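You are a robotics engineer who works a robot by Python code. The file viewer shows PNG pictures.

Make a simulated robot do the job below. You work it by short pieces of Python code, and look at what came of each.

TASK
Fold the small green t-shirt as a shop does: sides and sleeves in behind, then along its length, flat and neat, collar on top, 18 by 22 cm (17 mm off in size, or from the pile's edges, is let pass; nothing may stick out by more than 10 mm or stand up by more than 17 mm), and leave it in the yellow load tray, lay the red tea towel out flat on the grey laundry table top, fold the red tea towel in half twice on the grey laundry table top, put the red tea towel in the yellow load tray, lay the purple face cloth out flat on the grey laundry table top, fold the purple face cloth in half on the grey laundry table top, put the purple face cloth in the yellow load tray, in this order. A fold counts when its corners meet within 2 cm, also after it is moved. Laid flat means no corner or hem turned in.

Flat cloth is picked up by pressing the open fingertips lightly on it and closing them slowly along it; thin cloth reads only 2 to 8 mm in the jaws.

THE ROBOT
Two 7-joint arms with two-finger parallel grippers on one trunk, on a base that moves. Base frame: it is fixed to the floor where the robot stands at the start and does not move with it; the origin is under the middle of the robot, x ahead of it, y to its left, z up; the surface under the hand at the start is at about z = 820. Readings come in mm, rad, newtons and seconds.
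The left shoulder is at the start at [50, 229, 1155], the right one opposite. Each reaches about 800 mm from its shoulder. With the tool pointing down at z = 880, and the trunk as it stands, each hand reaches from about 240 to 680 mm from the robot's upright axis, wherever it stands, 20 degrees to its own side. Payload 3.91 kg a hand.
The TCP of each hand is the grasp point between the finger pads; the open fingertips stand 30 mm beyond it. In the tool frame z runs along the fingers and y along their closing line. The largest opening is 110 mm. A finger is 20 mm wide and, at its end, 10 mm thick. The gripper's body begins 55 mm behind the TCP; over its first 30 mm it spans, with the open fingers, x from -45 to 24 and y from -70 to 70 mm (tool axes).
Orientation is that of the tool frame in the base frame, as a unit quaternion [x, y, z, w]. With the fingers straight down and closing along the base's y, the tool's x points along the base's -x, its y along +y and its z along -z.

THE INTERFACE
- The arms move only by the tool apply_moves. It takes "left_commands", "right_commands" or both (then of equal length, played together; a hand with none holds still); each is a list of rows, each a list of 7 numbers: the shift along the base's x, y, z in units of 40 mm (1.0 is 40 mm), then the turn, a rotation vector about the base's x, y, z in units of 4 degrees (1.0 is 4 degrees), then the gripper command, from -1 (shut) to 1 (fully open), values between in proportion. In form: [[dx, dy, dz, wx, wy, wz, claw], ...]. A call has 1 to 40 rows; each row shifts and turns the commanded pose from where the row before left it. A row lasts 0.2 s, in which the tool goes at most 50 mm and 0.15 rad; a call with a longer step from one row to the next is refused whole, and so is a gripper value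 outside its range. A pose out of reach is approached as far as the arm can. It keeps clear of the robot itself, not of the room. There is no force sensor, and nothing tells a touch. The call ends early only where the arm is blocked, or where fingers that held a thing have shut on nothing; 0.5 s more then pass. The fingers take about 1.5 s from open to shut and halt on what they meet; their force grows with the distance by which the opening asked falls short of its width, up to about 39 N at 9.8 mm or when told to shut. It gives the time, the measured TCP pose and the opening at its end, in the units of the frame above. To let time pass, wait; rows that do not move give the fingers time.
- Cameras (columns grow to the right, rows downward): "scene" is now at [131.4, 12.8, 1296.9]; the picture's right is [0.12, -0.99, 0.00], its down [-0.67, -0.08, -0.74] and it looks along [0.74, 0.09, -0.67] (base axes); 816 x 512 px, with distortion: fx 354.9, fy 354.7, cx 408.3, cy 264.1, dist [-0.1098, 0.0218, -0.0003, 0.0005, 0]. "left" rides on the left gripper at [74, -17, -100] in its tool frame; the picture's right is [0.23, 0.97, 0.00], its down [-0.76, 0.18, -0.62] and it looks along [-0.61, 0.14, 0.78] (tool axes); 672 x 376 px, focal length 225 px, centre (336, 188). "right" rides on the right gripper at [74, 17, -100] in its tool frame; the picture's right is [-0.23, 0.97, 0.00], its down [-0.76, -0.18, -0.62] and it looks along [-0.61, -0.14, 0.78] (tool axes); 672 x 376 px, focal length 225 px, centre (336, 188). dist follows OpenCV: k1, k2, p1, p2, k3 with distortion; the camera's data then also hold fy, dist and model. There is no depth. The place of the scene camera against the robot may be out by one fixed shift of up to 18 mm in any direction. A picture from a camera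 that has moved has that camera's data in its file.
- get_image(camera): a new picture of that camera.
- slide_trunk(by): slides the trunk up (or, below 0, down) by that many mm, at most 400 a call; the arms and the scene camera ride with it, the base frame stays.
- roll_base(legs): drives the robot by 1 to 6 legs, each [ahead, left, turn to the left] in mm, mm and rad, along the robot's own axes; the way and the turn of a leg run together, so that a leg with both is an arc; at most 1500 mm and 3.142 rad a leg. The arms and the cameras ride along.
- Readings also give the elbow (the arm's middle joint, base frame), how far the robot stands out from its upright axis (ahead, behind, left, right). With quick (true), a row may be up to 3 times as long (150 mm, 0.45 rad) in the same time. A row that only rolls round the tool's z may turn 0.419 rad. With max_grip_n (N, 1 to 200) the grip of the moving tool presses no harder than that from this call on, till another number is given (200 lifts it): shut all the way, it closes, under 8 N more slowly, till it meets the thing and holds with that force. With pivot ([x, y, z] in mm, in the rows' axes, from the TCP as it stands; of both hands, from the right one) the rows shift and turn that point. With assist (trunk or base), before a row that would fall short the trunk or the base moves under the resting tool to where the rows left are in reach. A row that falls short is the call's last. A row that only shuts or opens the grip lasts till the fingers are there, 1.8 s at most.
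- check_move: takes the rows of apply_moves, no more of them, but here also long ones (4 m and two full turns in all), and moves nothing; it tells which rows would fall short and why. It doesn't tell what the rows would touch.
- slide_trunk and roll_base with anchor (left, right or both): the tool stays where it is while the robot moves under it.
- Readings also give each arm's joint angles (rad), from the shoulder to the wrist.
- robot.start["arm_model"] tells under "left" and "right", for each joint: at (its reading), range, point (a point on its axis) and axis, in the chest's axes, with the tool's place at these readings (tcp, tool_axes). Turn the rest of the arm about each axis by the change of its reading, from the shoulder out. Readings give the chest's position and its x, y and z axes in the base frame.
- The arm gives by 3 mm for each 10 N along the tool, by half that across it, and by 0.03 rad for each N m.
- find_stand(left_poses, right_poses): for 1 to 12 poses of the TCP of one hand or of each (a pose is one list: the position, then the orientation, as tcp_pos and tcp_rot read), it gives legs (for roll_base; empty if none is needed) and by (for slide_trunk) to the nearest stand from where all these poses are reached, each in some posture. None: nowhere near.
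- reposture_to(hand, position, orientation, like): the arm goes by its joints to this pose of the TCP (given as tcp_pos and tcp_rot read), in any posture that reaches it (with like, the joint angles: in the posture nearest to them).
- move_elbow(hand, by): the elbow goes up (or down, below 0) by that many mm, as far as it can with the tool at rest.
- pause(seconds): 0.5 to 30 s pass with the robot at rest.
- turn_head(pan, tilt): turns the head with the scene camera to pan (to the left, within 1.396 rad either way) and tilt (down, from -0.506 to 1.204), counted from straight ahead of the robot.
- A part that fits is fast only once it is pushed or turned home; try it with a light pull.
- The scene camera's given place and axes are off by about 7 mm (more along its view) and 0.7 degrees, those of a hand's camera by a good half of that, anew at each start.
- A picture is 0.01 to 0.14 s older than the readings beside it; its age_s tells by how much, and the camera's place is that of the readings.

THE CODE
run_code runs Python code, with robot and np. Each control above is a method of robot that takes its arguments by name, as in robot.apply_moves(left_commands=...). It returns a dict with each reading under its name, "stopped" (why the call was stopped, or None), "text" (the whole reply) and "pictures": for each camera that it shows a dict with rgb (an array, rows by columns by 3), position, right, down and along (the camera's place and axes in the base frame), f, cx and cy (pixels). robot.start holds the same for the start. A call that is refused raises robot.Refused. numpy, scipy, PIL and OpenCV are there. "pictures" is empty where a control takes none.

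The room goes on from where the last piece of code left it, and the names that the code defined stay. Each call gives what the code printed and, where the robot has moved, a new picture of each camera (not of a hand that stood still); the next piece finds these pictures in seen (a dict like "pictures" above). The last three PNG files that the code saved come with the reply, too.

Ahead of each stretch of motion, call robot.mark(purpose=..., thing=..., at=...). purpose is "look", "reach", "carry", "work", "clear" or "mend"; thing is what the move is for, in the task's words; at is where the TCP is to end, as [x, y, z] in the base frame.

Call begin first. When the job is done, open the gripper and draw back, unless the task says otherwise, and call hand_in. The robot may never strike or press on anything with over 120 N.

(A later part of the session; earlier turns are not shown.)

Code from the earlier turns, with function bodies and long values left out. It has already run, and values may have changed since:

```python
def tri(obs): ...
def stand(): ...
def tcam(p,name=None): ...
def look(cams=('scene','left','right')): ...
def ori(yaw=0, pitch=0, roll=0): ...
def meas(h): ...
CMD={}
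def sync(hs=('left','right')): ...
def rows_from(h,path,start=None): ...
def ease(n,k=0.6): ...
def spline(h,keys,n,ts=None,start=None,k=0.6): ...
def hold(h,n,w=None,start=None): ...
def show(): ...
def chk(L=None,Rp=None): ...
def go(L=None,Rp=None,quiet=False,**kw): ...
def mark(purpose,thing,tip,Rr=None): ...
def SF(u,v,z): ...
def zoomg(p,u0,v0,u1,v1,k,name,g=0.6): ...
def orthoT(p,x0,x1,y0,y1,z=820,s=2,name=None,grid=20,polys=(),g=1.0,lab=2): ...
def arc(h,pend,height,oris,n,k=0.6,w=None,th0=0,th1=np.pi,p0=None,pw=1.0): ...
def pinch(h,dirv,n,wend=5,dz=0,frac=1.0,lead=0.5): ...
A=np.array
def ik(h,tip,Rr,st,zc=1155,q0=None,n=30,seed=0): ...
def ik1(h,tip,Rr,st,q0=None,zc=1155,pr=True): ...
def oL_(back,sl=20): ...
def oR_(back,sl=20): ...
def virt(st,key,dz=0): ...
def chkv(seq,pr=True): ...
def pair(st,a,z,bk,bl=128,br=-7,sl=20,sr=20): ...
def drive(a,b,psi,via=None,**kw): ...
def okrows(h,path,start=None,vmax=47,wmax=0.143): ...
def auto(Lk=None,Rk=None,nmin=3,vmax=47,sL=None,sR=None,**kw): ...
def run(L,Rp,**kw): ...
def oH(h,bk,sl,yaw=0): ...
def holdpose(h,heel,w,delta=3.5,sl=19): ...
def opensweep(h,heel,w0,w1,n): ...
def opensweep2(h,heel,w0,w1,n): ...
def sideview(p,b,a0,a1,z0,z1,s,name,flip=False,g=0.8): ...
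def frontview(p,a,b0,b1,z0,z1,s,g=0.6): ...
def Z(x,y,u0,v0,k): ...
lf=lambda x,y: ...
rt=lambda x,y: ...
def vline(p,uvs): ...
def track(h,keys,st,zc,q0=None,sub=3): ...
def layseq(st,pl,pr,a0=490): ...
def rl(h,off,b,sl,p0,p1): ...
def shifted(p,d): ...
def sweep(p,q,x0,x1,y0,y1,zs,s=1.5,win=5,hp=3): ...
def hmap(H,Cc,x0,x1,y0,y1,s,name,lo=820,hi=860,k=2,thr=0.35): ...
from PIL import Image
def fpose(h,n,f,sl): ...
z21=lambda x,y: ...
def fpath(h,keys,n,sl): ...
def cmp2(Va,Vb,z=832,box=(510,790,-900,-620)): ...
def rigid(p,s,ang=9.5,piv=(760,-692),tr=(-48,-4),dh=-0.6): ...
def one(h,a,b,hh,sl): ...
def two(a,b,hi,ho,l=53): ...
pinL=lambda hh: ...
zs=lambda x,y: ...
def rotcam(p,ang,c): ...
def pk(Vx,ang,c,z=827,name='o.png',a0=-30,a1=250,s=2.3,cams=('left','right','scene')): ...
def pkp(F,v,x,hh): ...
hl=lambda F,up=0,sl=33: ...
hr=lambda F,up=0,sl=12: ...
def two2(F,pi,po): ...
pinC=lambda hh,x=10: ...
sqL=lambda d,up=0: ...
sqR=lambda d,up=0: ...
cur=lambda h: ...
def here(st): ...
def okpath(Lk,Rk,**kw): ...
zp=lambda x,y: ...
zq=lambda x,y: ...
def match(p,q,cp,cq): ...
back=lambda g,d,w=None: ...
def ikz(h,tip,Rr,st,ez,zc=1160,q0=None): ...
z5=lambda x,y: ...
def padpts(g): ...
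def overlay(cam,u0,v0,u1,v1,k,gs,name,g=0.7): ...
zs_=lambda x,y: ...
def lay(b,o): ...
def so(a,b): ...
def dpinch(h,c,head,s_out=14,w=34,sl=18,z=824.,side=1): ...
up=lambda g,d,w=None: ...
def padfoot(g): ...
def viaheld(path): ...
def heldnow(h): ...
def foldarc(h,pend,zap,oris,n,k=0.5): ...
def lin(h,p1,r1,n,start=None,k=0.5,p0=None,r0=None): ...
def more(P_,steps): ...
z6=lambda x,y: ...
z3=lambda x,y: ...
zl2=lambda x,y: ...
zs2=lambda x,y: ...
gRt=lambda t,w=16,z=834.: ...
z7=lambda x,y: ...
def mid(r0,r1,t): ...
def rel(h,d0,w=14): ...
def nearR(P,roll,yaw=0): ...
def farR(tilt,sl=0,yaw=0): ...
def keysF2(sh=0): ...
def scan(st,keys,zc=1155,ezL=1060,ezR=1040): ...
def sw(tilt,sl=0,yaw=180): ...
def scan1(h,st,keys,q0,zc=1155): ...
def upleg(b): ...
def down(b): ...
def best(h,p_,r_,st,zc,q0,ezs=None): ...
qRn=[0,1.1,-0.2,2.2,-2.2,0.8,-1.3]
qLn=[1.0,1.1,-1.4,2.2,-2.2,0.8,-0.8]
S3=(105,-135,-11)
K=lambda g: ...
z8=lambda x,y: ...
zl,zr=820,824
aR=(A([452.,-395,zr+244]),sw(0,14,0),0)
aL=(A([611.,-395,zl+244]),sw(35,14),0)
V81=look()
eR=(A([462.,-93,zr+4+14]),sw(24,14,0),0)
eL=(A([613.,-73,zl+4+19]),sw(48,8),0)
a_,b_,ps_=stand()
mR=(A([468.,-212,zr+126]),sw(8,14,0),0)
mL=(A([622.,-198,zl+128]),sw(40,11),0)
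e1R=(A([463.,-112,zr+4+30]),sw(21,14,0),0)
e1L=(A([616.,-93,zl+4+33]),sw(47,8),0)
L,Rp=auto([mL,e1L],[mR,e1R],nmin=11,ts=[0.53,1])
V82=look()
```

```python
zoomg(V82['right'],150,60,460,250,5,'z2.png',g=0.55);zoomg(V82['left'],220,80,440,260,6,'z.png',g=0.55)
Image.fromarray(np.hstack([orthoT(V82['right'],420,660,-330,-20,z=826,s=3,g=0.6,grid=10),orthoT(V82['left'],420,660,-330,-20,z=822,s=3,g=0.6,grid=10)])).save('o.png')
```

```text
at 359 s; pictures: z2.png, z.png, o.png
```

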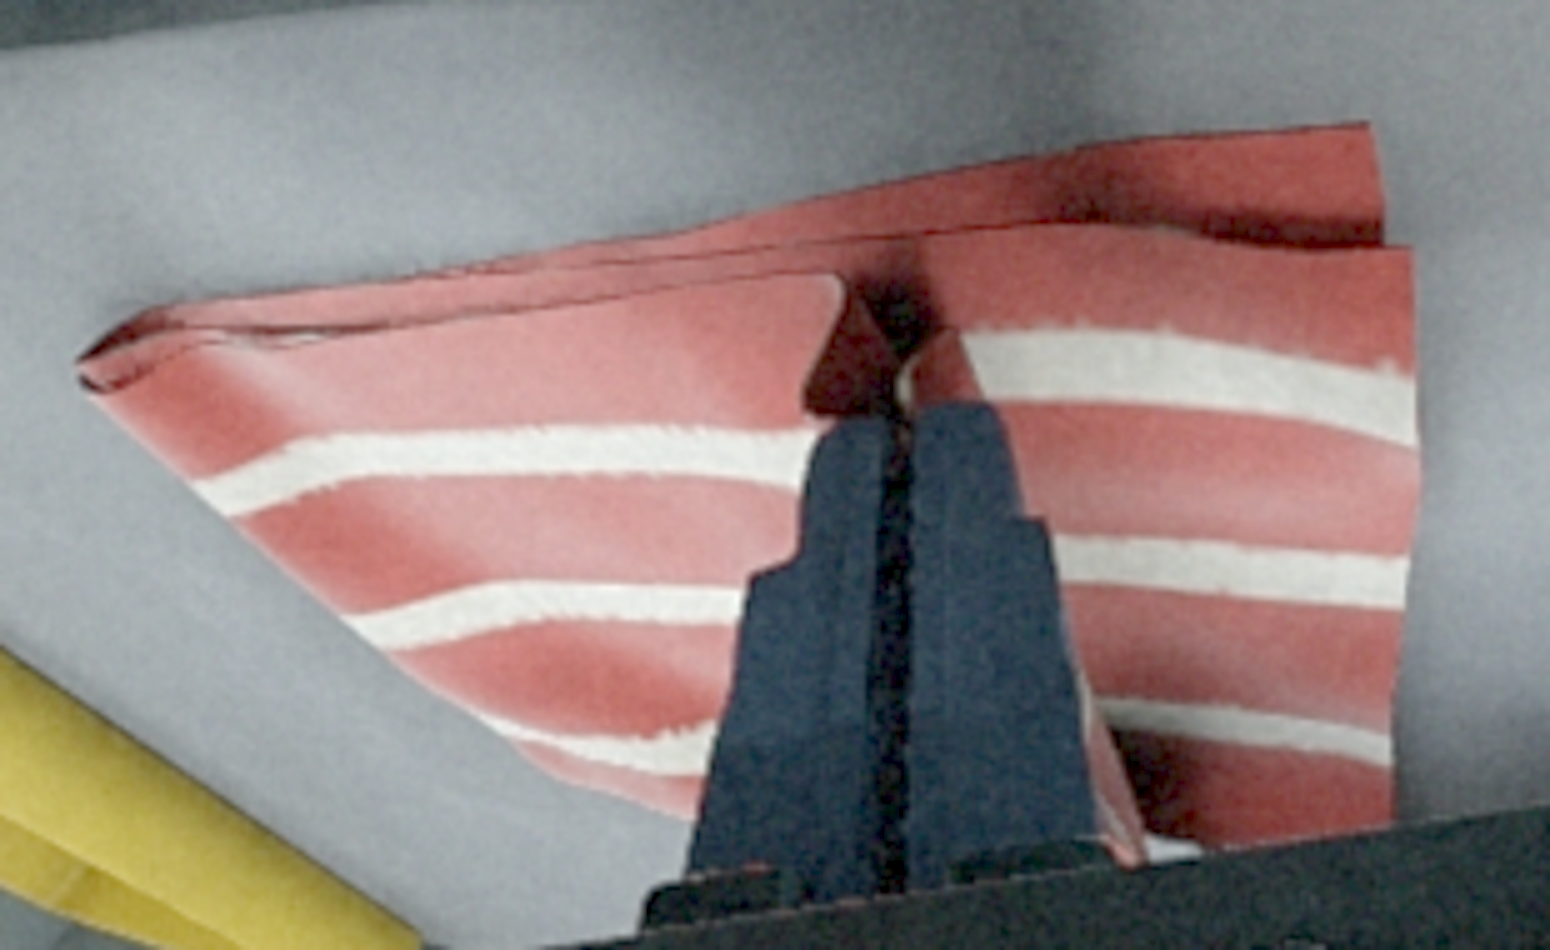

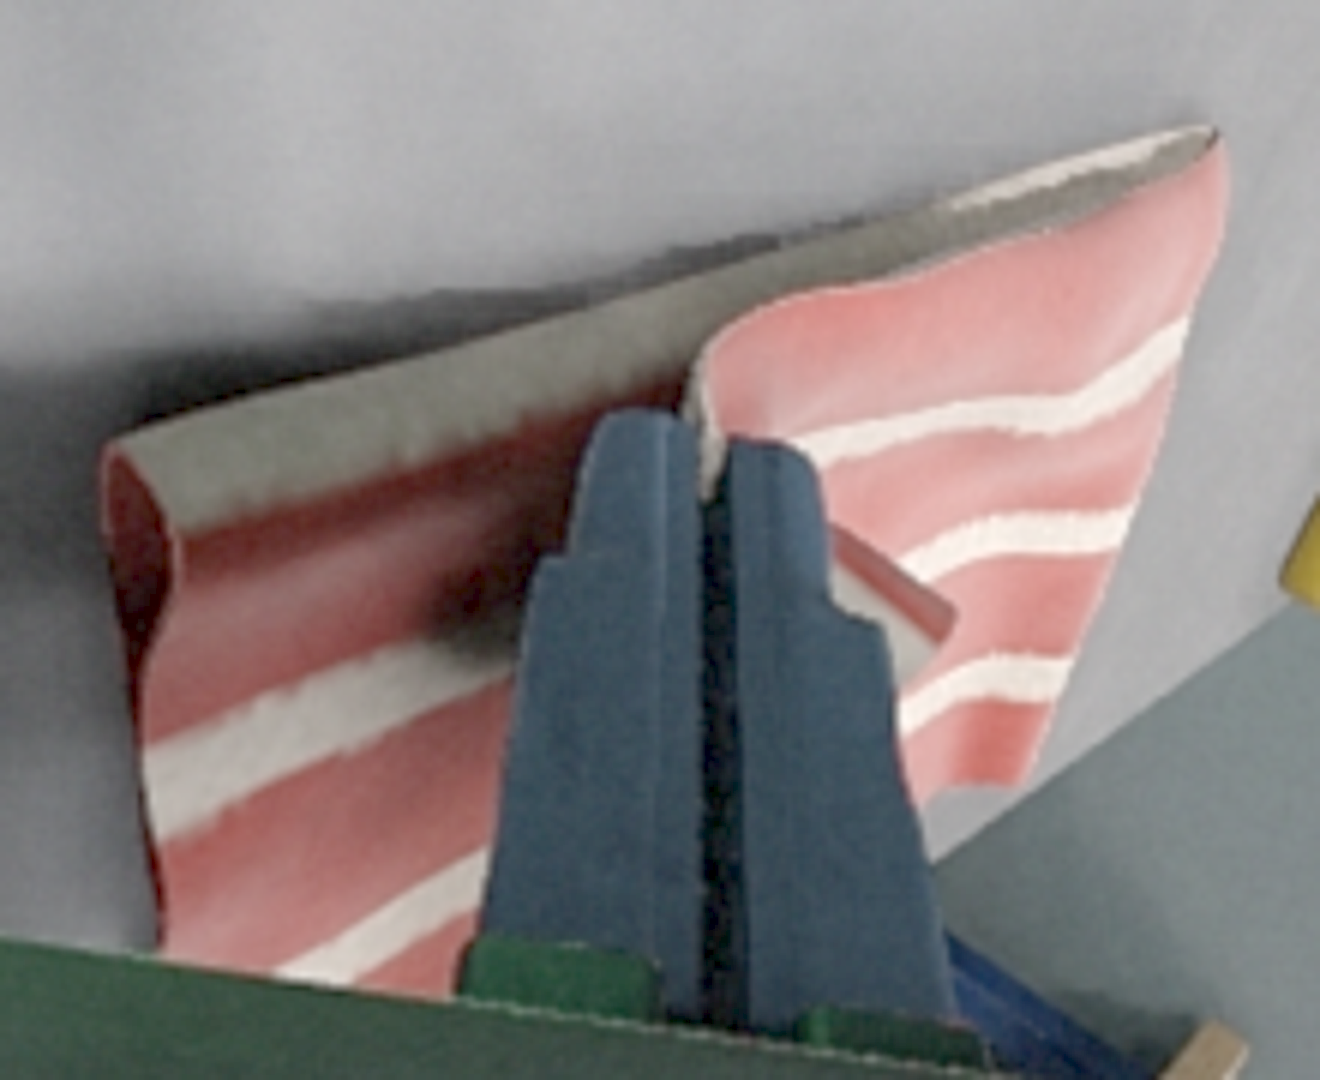

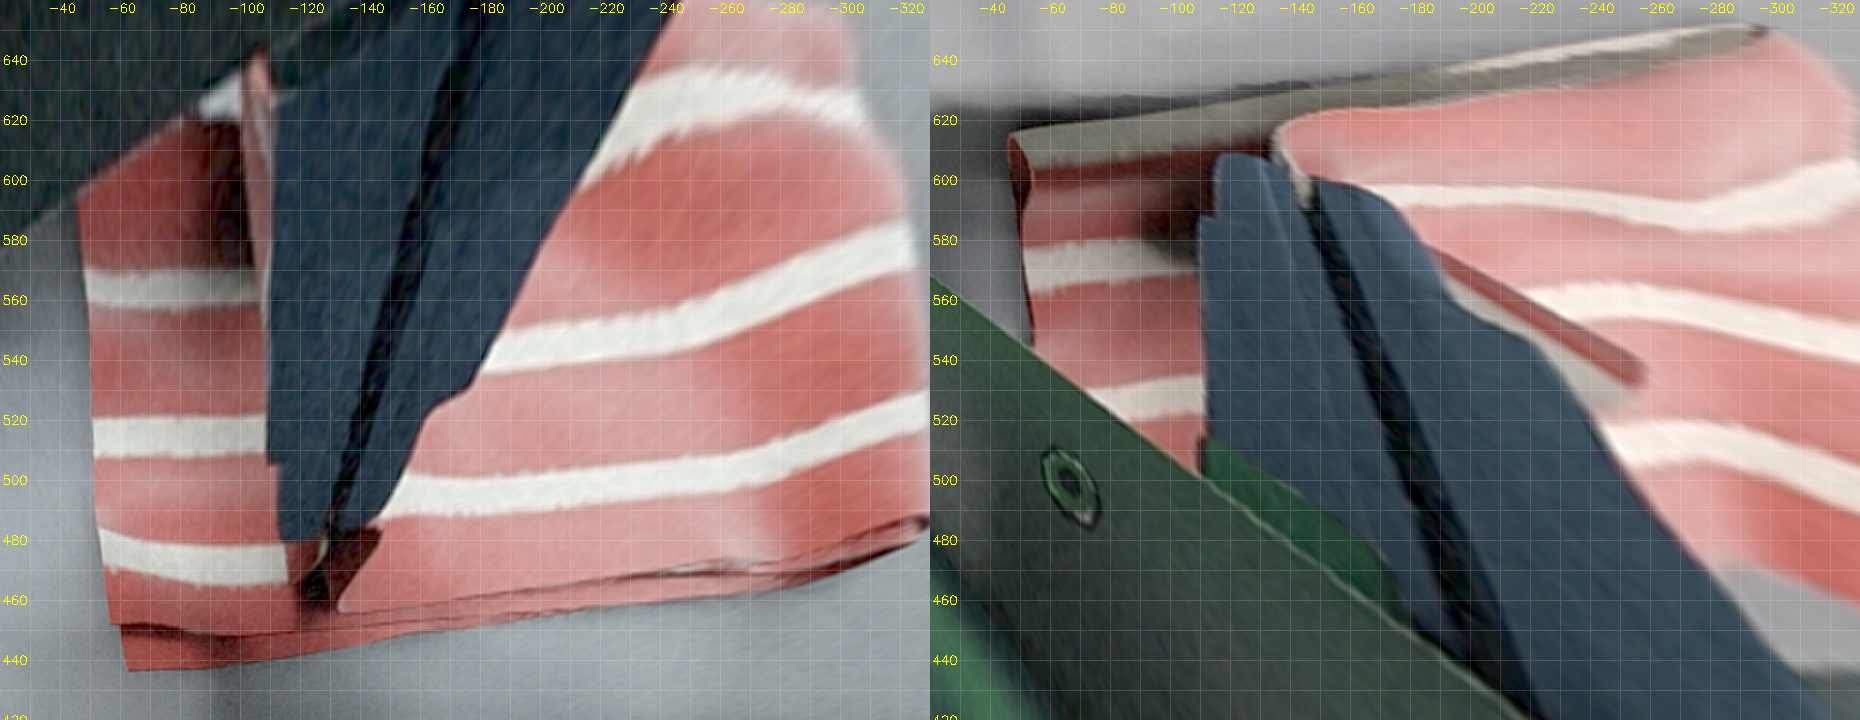

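```python
eR=(A([459.,-90,zr+4+13]),sw(27,14,0),0);eL=(A([615.,-72,zl+4+19]),sw(50,8),0)
L,Rp=auto([eL],[eR],nmin=4)
run(L,Rp)
V83=look()
zoomg(V83['right'],150,60,460,250,5,'z2.png',g=0.5);zoomg(V83['left'],220,80,440,260,6,'z.png',g=0.5)
Image.fromarray(np.hstack([orthoT(V83['right'],420,660,-330,-20,z=826,s=3,g=0.6,grid=10),orthoT(V83['scene'],420,660,-330,-20,z=823,s=3,g=0.6,grid=10)])).save('o.png')
```

```text
every row is in reach
left tip [614.6 -71.6 843. ] err [-0.4  0.4  0. ] rot err 0.2 w 1.9 elbow [378. 315. 970.] q [0.6, 0.74, -0.8, 1.72, -1.72, 0.91, 0.78]
right tip [459.  -89.5 841.3] err [0.  0.5 0.3] rot err 0.3 w 2.5 elbow [ 419. -280. 1120.] q [1.46, -0.2, -1.89, 1.64, -1.9, 1.77, -1.5]
t 360.2 stand [105.894, -68.74, -0.188] chest z 1159.1
at 360 s; pictures: scene, right, left, z2.png, z.png, o.png
```

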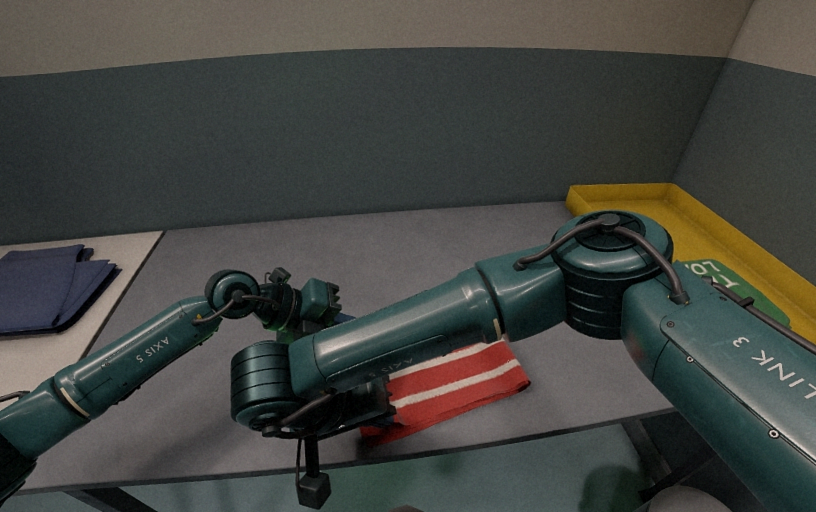

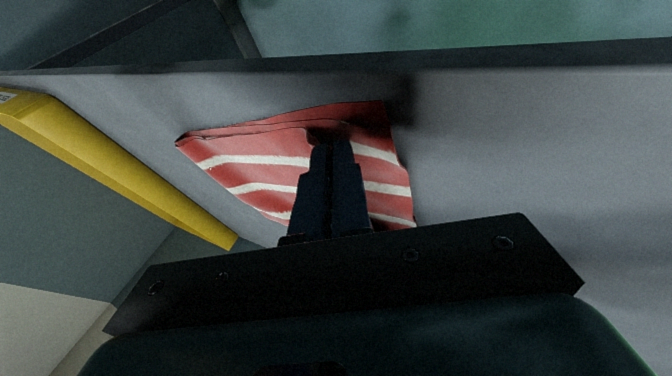

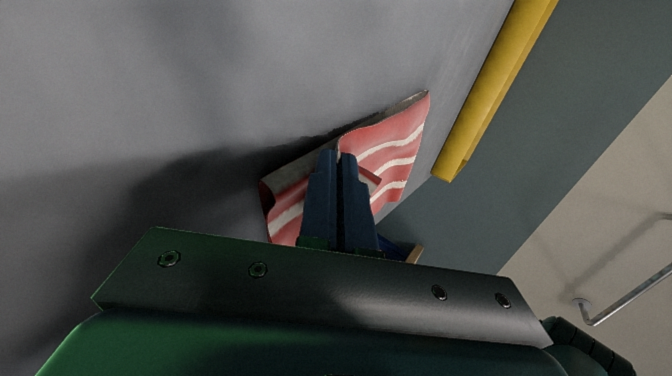

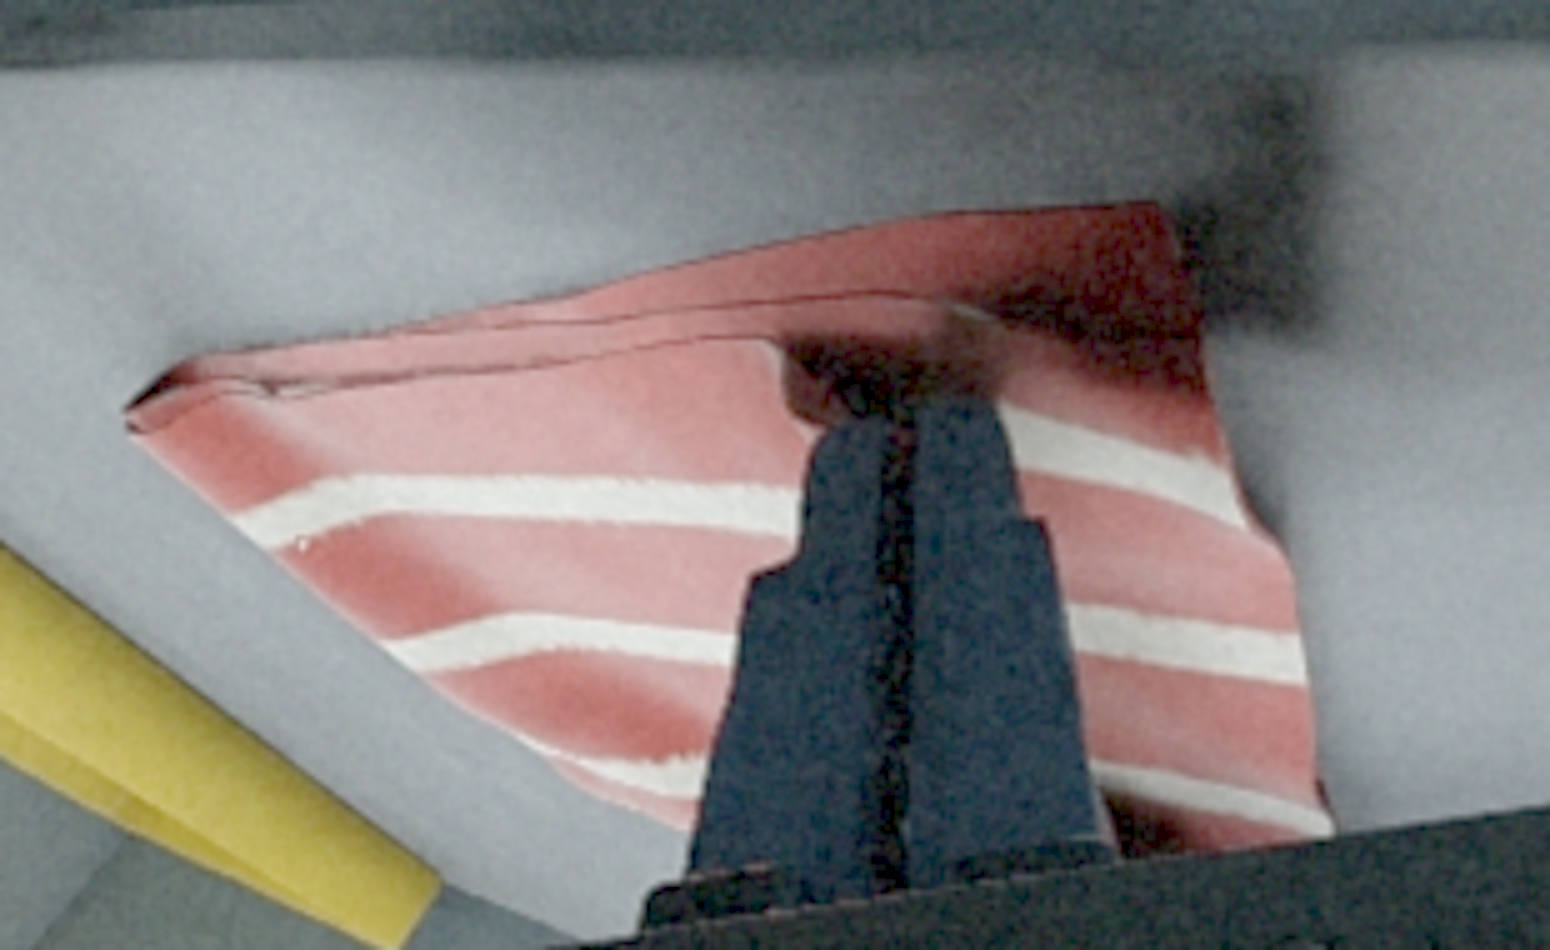

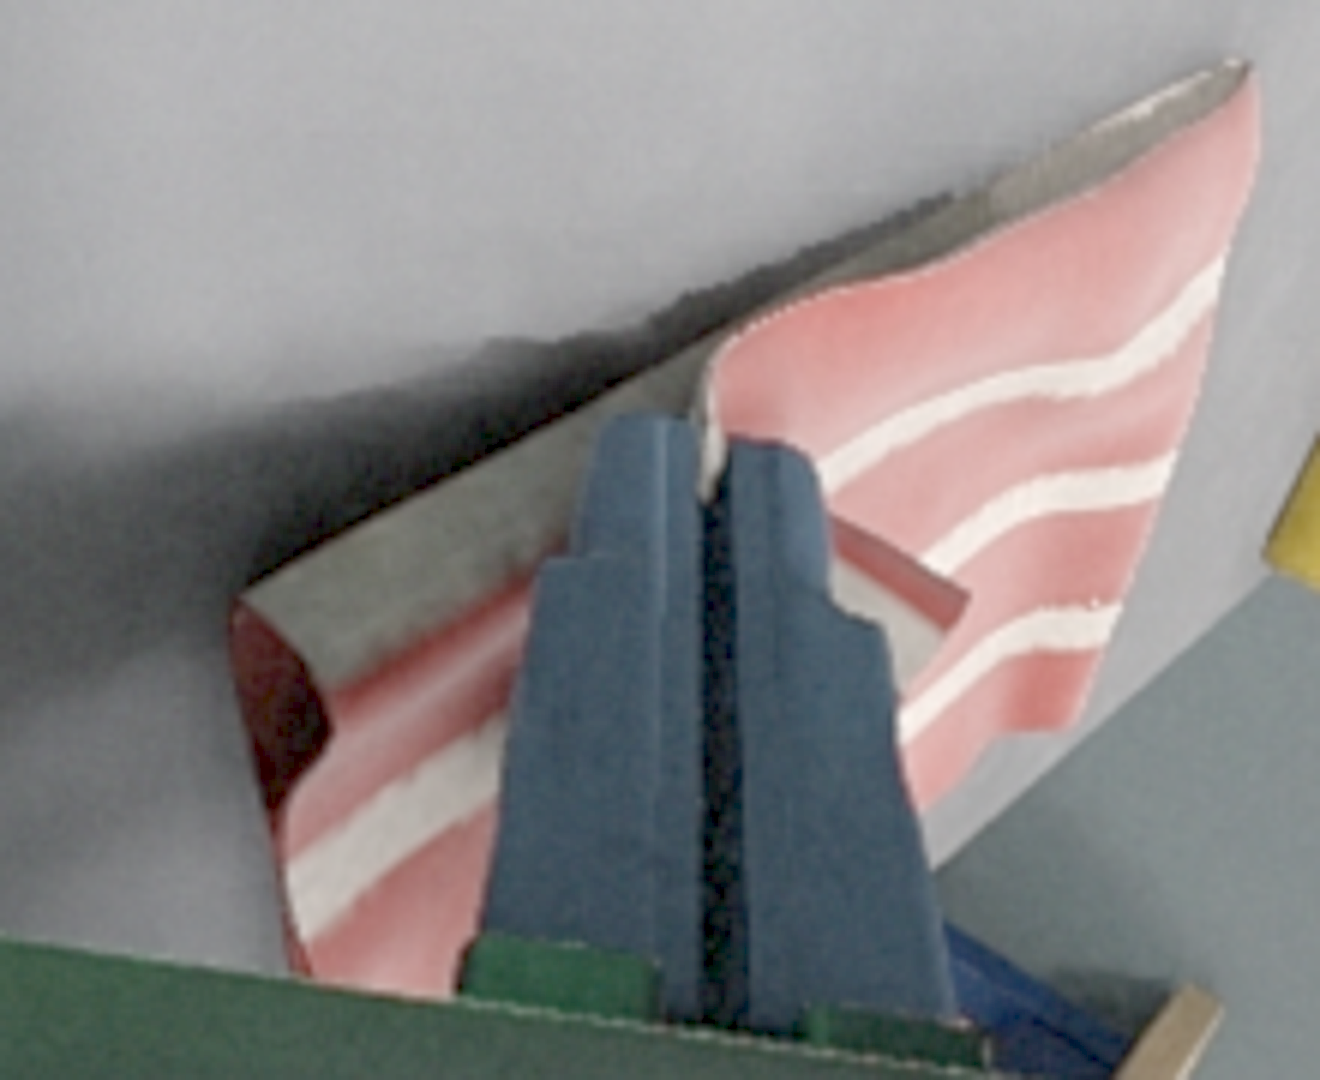

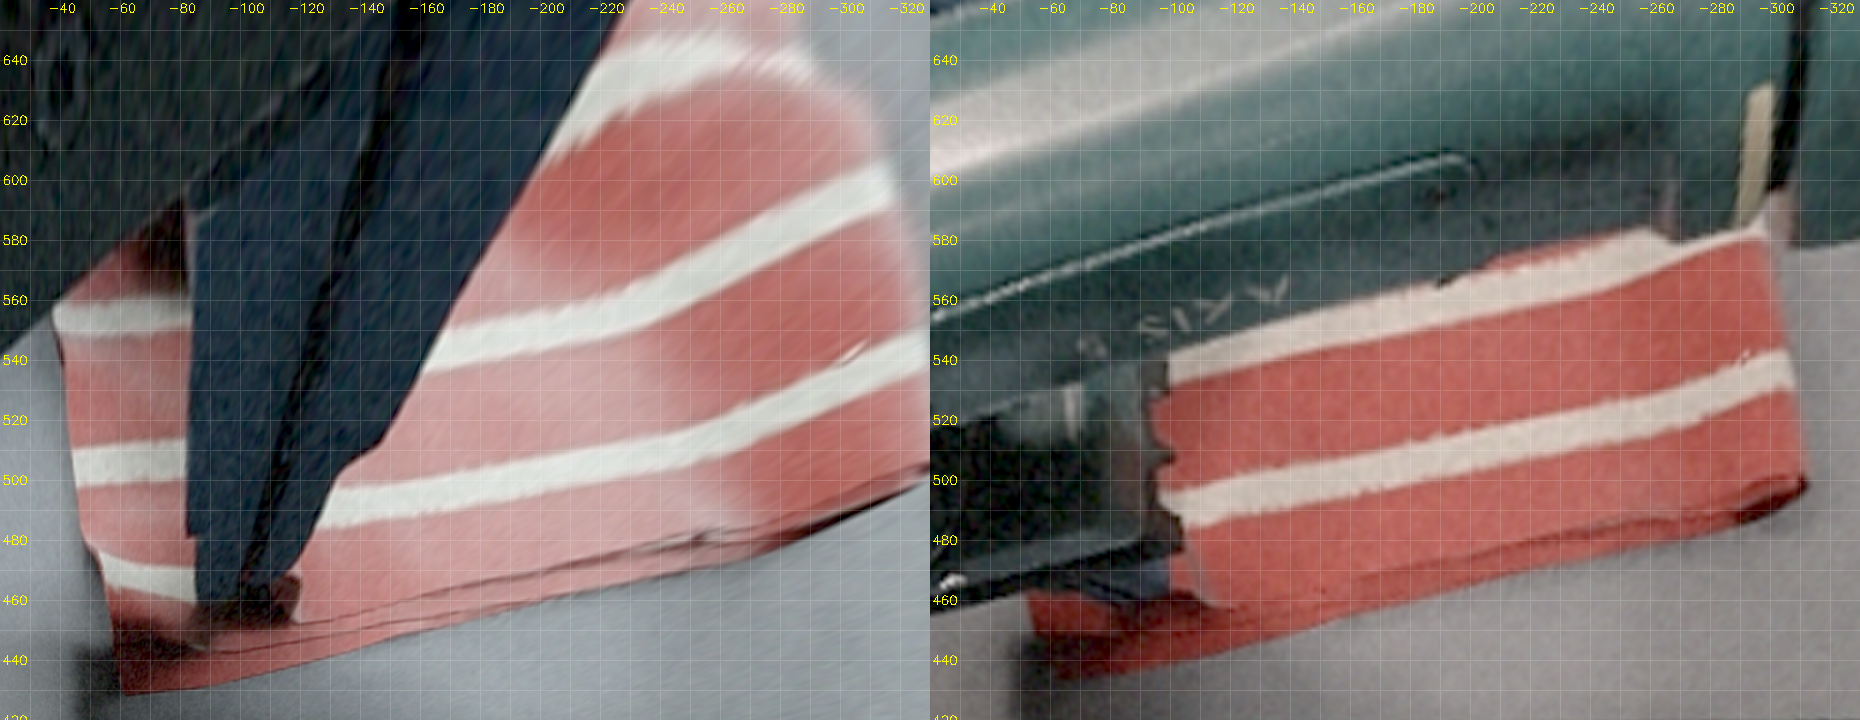

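```python
mark('clear','red tea towel',(440,-60,900))
pr,rr,_=CMD['right'];pl,rl,_=CMD['left']
Rp=[(pr+[-1,3,0],rr,0),(pr+[-1,4,2],rr,12),(pr+[-1,6,3],rr,14),(pr+[-3,16,4],rr,14),(pr+[-6,30,8],rr,14)]
L=[(pl,rl,0),(pl+[0,1,2],rl,14),(pl+[0,3,4],rl,18),(pl+[-2,14,6],rl,18),(pl+[-4,30,12],rl,18)]
L2,R2=auto([((610,20,930),sw(35,12,172),24)],[((445,-75,895),sw(12,12,-6),20),((440,-190,925),sw(0,12,-25),24)],nmin=6,sL=L[-1],sR=Rp[-1])
run(L+L2,Rp+R2)
V84=look()
Image.fromarray(np.hstack([orthoT(V84[k],400,700,-330,0,z=827,s=2,g=0.7,grid=10) for k in('left','right','scene')])).save('o.png')
```

```text
every row is in reach
left tip [609.8  20.4 930.5] err [-0.2  0.4  0.5] rot err 0.3 w 23.9 elbow [ 379.  371. 1038.] q [0.78, 0.99, -0.75, 1.97, -1.73, 1.21, 0.87]
right tip [ 439.7 -189.2  924.9] err [-0.3  0.8 -0.1] rot err 0.4 w 24.6 elbow [ 359. -489. 1142.] q [1.52, 0.52, -1.58, 2.23, -1.84, 1.56, -1.18]
t 363.2 stand [105.894, -68.74, -0.188] chest z 1156.2
at 363 s; pictures: scene, right, left, o.png
```

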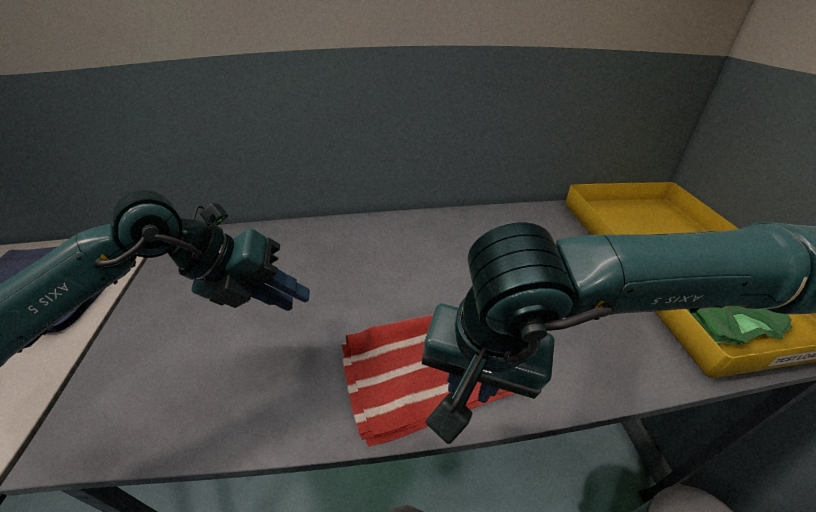

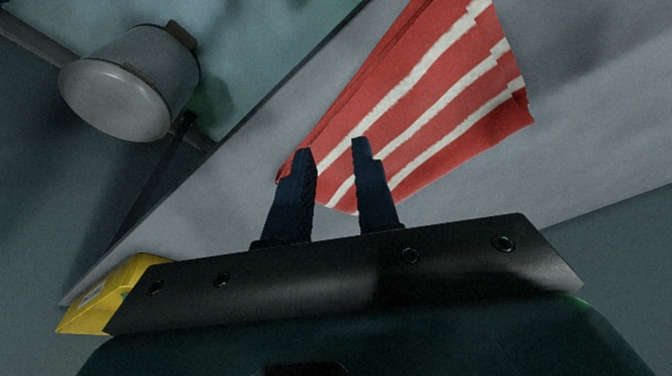

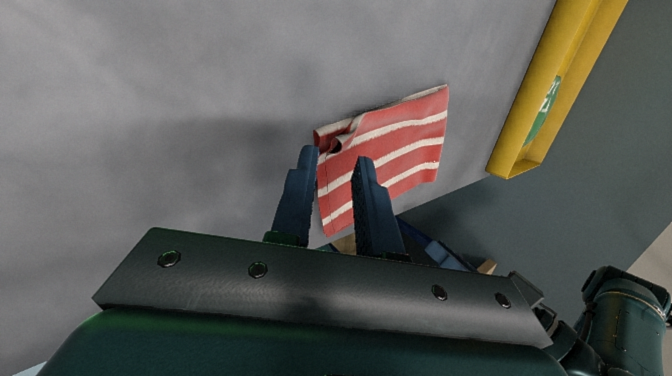

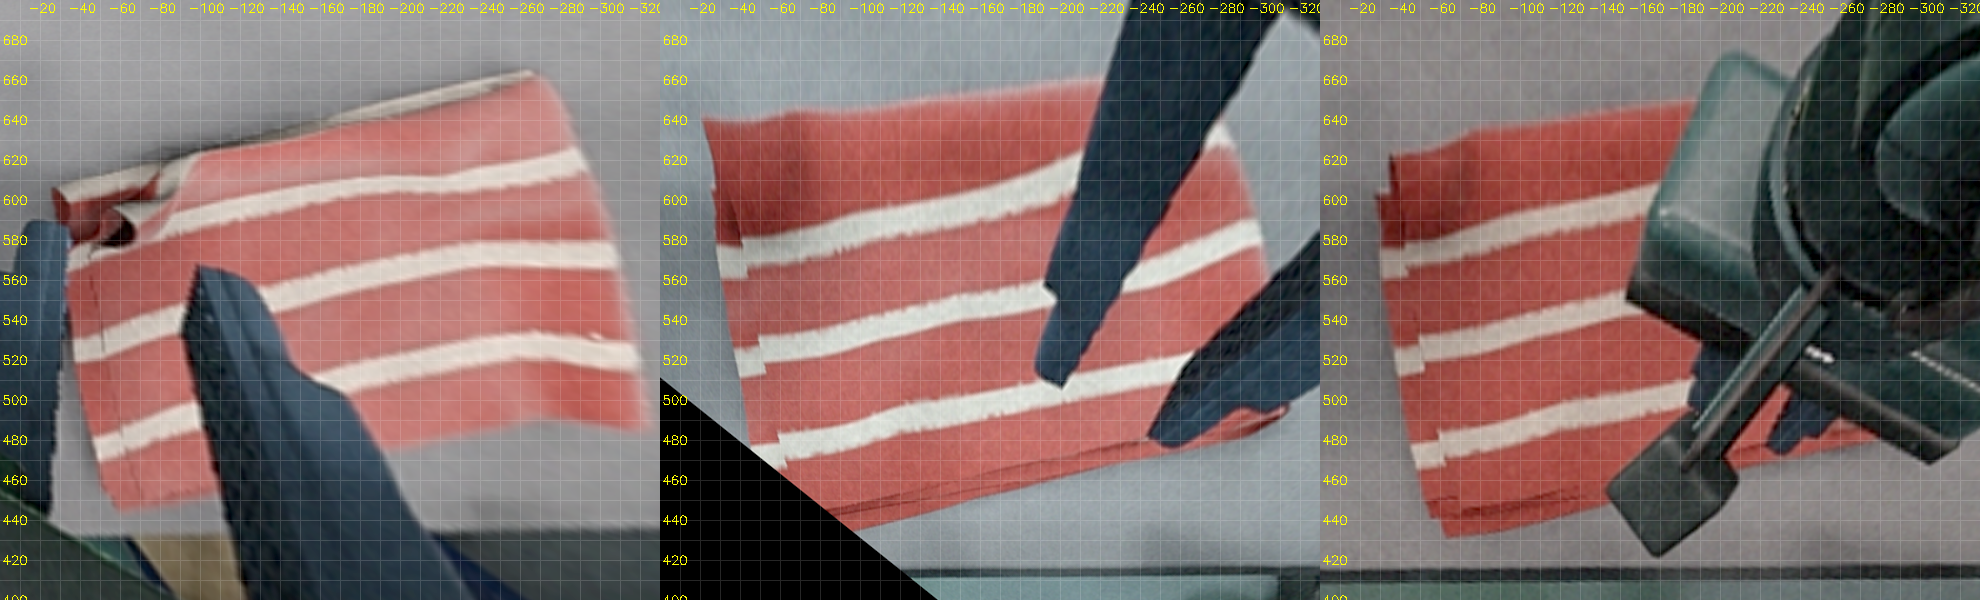

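```python
zoomg(V84['scene'],335,325,435,455,9,'z.png',g=0.6);zoomg(V84['left'],300,105,390,245,8,'z2.png',g=0.7)
orthoT(V84['scene'],415,495,-120,-35,z=825,s=12,g=0.55,grid=10,lab=1,name='o.png');
```

```text
at 363 s; pictures: z.png, z2.png, o.png
```

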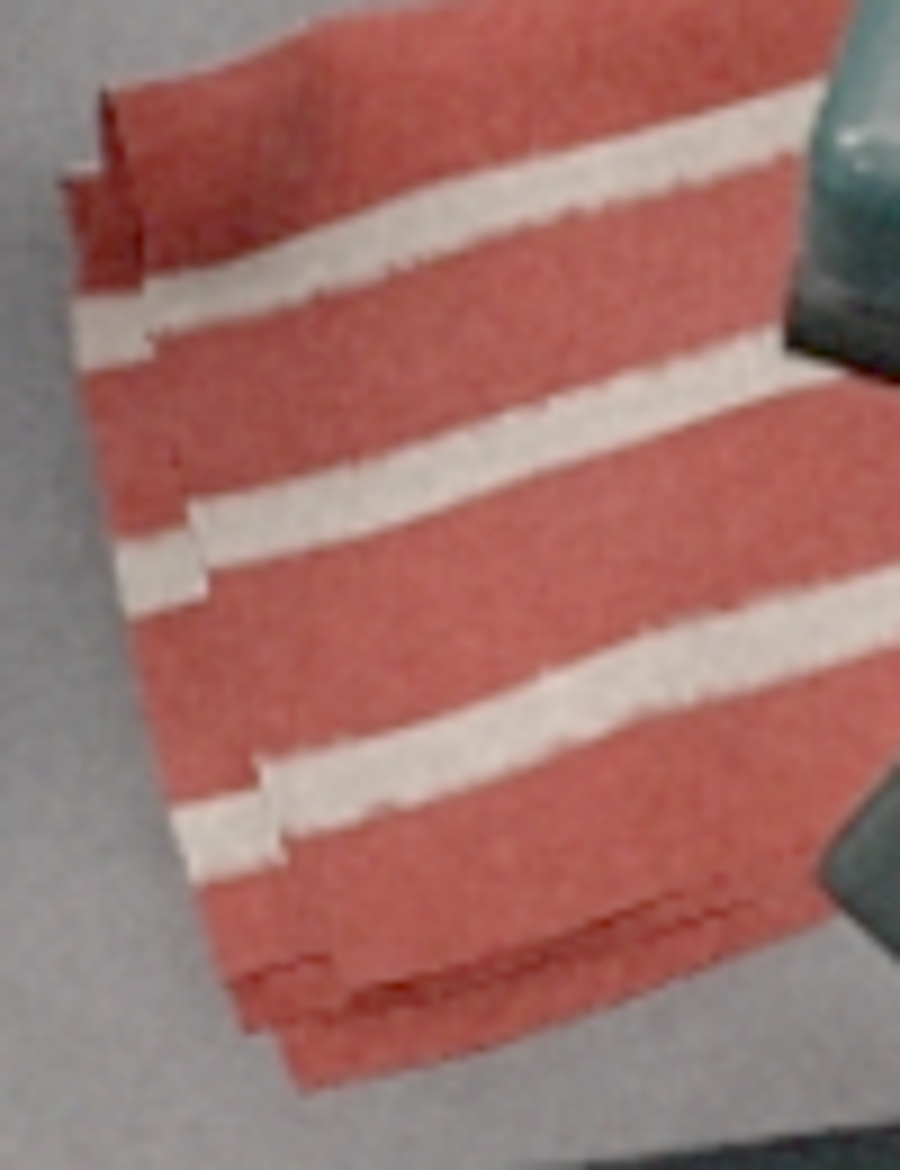

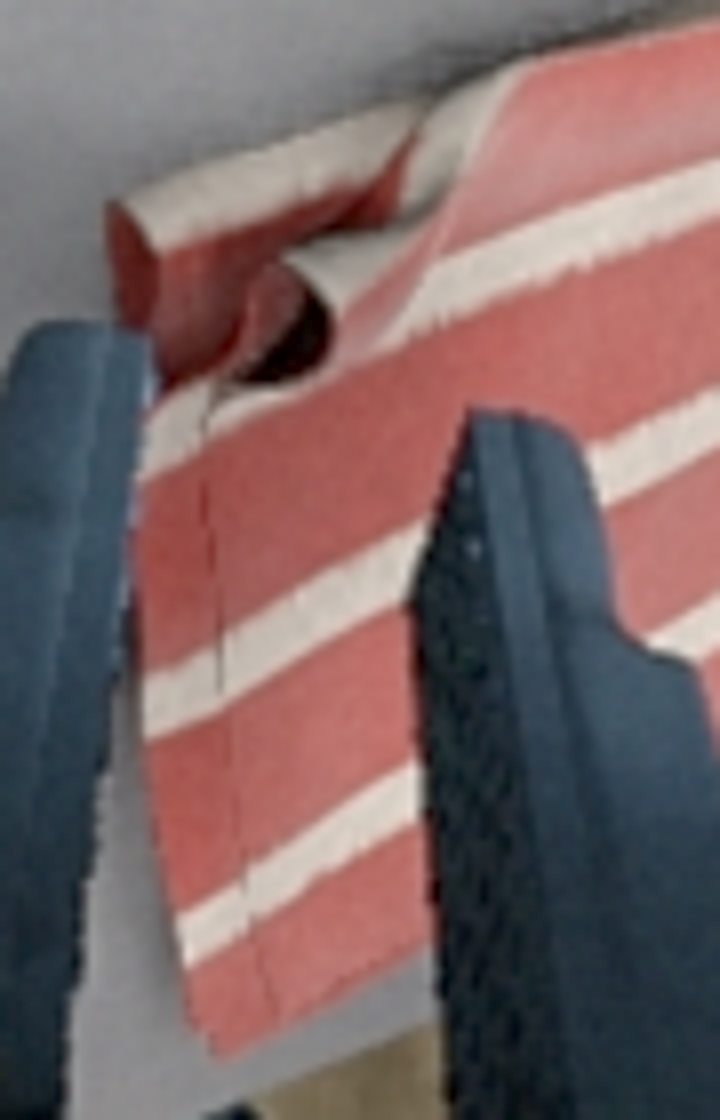

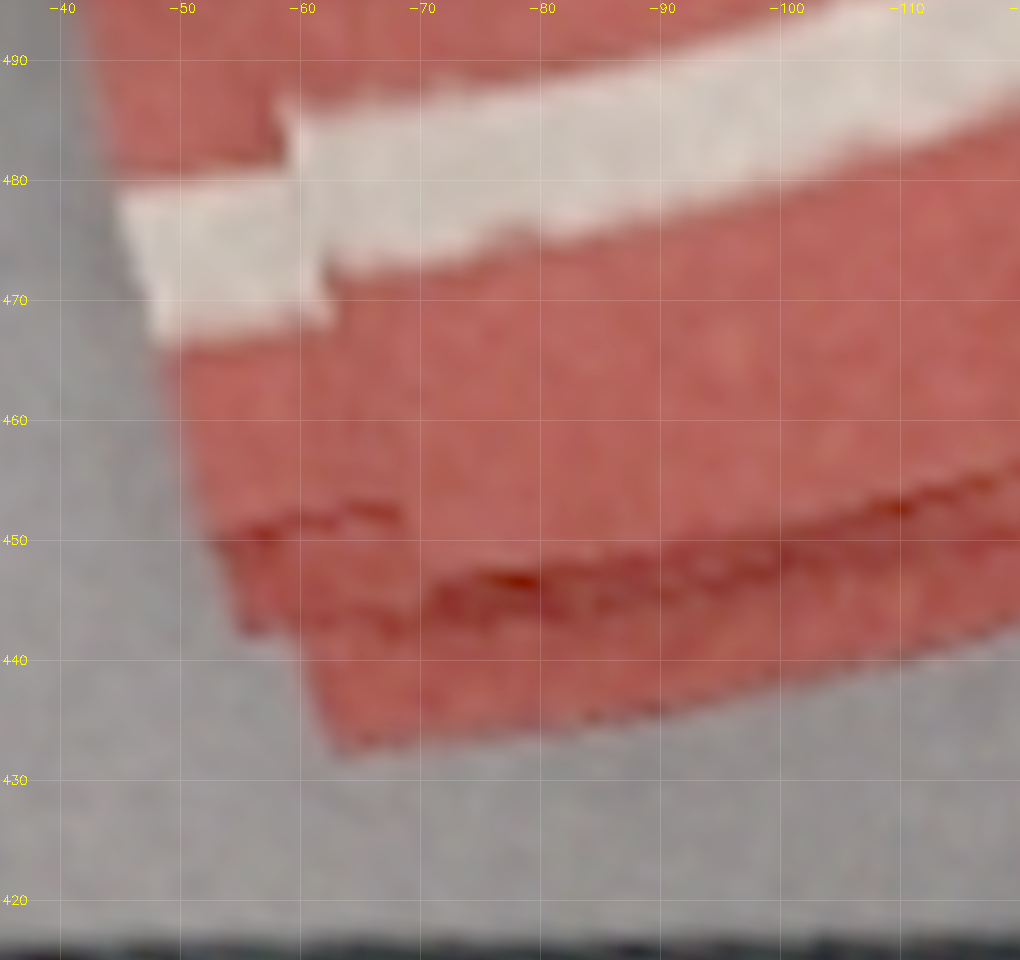

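```python
for st in[(30,-20,-18),(10,-40,-12),(10,-10,-18),(-10,-30,-14),(30,-60,-12)]:
  for P_ in(32,38):
    print(st,P_,'R',best('right',(427,-293,828),oH('right',-P_,0,3),st,1156,qRn,[1010,1070,1130]),'L',best('left',(427,-75,824),oH('left',-P_,0,-42),st,1156,qLn,[1010,1070,1130]), 'bench leg',int(np.hypot(st[0]+130,st[1]+430)))
```

```text
(30, -20, -18) 32 R ['1010:0.35/j5', '1070:0.40/j5', '1130:0.41/j4'] L ['1010:0.21/j5', '1070:0.26/j5', '1130:0.27/j4'] bench leg 440
(30, -20, -18) 38 R ['1010:0.22/j5', '1070:0.23/j5', '1130:0.20/j5'] L ['1010:0.05/j5', '1070:0.08/j5', '1130:0.08/j5'] bench leg 440
(10, -40, -12) 32 R ['1010:0.32/j5', '1070:0.37/j5', '1130:0.39/j5'] L ['1010:0.29/j5', '1070:0.33/j5', '1130:0.35/j5'] bench leg 414
(10, -40, -12) 38 R ['1010:0.18/j5', '1070:0.19/j5', '1130:0.18/j5'] L ['1010:0.13/j5', '1070:0.15/j5', '1130:0.14/j5'] bench leg 414
(10, -10, -18) 32 R ['1010:0.39/j5', '1070:0.45/j5', '1130:0.47/j5'] L ['1010:0.25/j5', '1070:0.30/j5', '1130:0.33/j5'] bench leg 442
(10, -10, -18) 38 R ['1010:0.26/j5', '1070:0.28/j5', '1130:0.26/j5'] L ['1010:0.09/j5', '1070:0.12/j5', '1130:0.13/j5'] bench leg 442
(-10, -30, -14) 32 R ['1010:0.37/j5', '1070:0.43/j5', '1130:0.46/j5'] L ['1010:0.31/j5', '1070:0.36/j5', '1130:0.38/j5'] bench leg 417
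(-10, -30, -14) 38 R ['1010:0.23/j5', '1070:0.26/j5', '1130:0.25/j5'] L ['1010:0.16/j5', '1070:0.18/j5', '1130:0.17/j5'] bench leg 417
(30, -60, -12) 32 R ['1010:0.27/j5', '1070:0.32/j4', '1130:0.32/j4'] L ['1010:0.25/j5', '1070:0.26/j4', '1130:0.26/j4'] bench leg 403
(30, -60, -12) 38 R ['1010:0.12/j5', '1070:0.13/j5', '1130:0.13/j5'] L ['1010:0.09/j5', '1070:0.09/j5', '1130:0.07/j5'] bench leg 403
at 363 s; pictures: none, as the robot has not moved
```

```python
s_,l_,r_=V84['scene'],V84['left'],V84['right']
a8=lambda x,y:Z(x,y,300,105,8);s9=lambda x,y:Z(x,y,335,325,9)
for nm,a_,b_ in [('top tube end',(320,305),(105,92)),('top tube end2',(285,265),(105,92)),('low tube',(158,245),(62,180)),('kink',(520,65),(330,20)),('s5 end',(140,470),(72,297)),('s2top',(217,660),(188,502)),('NL',(222,1060),(300,1092))]:
    X,e=tri([(l_,*a8(*a_)),(s_,*s9(*b_))]);print(nm,X.round(1),np.round(e,1).tolist())
print('fold near',tri([(l_,436,181),(r_,279,181)]),tri([(l_,436,181),(s_,514,393)]))
print('fold far',tri([(l_,446,85),(r_,356,215)]))
zoomg(l_,310,70,470,220,7,'z.png',g=0.7);zoomg(r_,260,0,550,230,4,'z2.png',g=0.7)
```

```text
top tube end [598.5 -39.7 856.8] [[-0.9, 0.5], [0.5, -0.5]]
top tube end2 [602.7 -38.5 850.9] [[-0.3, 0.2], [0.2, -0.2]]
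low tube [600.4 -29.6 831.6] [[-1.4, 0.9], [0.8, -0.8]]
kink [624.7 -80.6 842.4] [[-2.5, 1.5], [1.1, -1.6]]
s5 end [570.1 -29.7 834.5] [[0.8, -0.5], [-0.6, 0.5]]
s2top [531.7 -49.3 828.5] [[-0.0, 0.0], [0.0, -0.0]]
NL [435.9 -63.8 818.8] [[-0.9, 0.6], [1.0, -0.8]]
fold near (array([ 492.2, -303.3,  837.2]), [array([-1.7,  0.4]), array([-0.1,  2.6])]) (array([ 488.8, -285.9,  836.9]), [array([-7.4,  3.5]), array([ 4.1, -9.3])])
fold far (array([ 662.9, -294.6,  808.7]), [array([-0.7,  0.2]), array([-0. ,  0.6])])
at 363 s; pictures: z.png, z2.png
```

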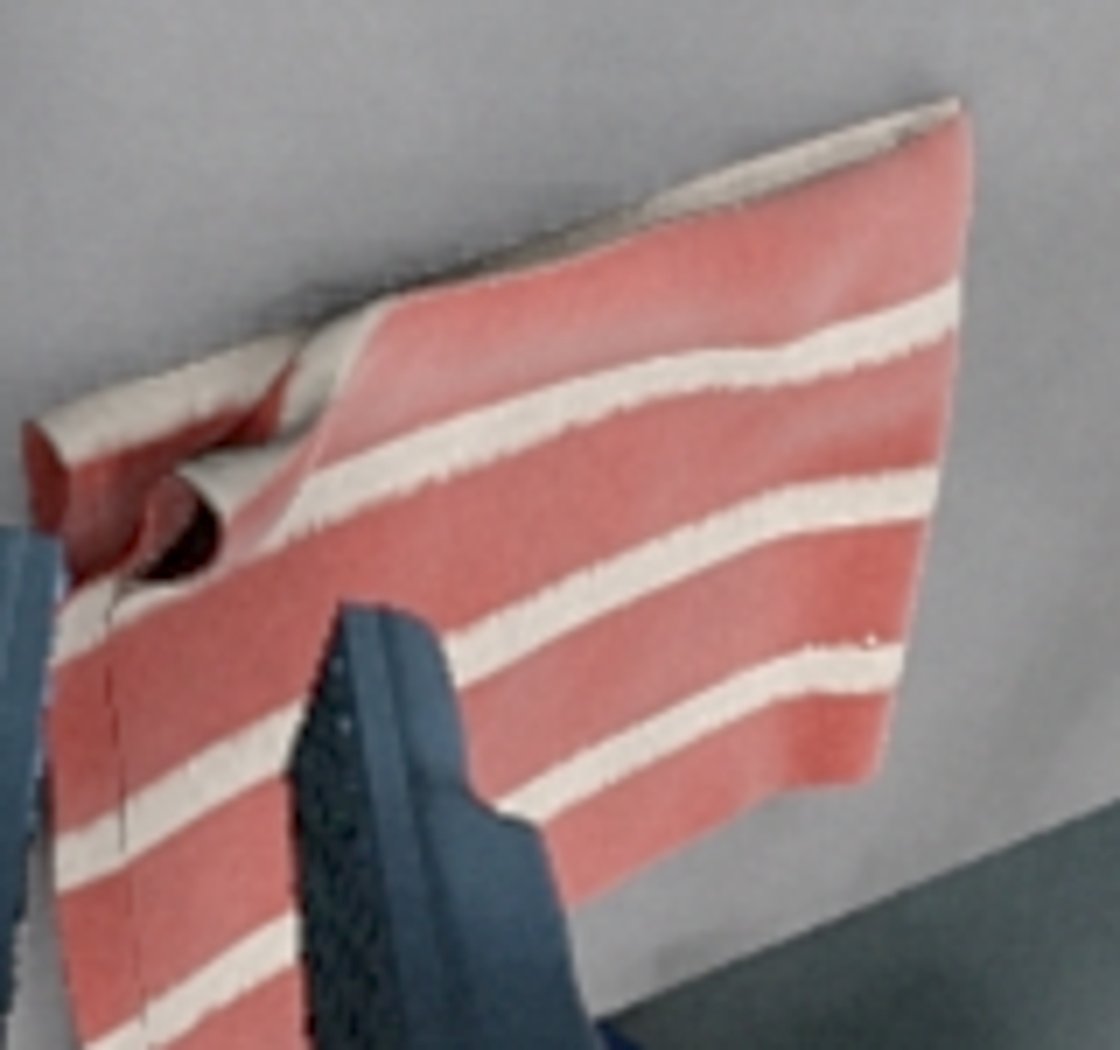

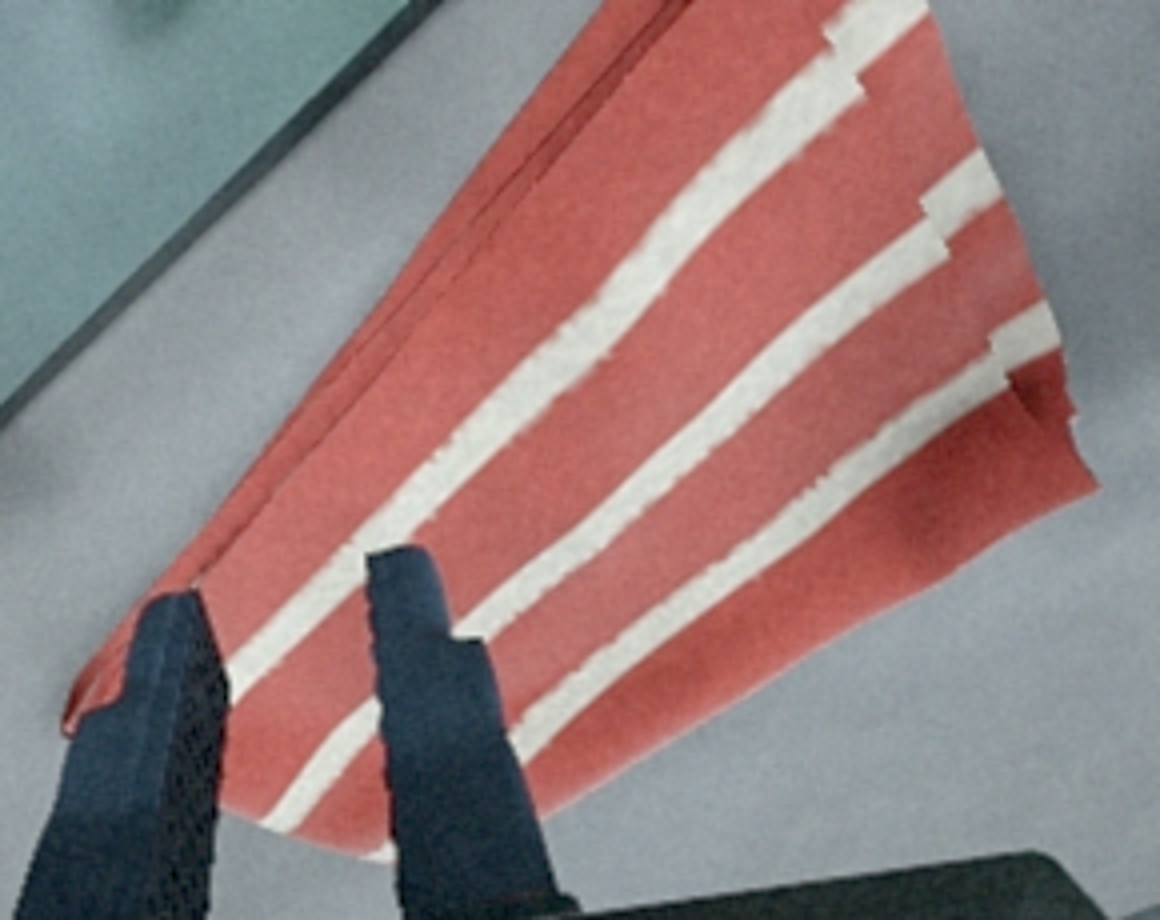

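```python
show()
print(stand())
```

```text
left tip [609.8  20.4 930.5] err [-0.2  0.4  0.5] rot err 0.3 w 23.9 elbow [ 379.  371. 1038.] q [0.78, 0.99, -0.75, 1.97, -1.73, 1.21, 0.87]
right tip [ 439.7 -189.2  924.9] err [-0.3  0.8 -0.1] rot err 0.4 w 24.6 elbow [ 359. -489. 1142.] q [1.52, 0.52, -1.58, 2.23, -1.84, 1.56, -1.18]
t 363.2 stand [105.894, -68.74, -0.188] chest z 1156.2
(np.float64(105.8938181920476), np.float64(-68.74030308857805), -0.188)
at 363 s; pictures: none, as the robot has not moved
```

```python
V85=look()
Image.fromarray(V85['scene']['rgb']).resize((1632,1024),Image.BICUBIC).save('s.png')
orthoT(V85['scene'],380,760,-380,60,z=826,s=2.5,name='o.png',g=0.7)
Image.fromarray(np.vstack([V85['left']['rgb'],V85['right']['rgb']])).resize((1008,1128),Image.BICUBIC).save('h.png')
```

```text
at 363 s; pictures: s.png, o.png, h.png
```

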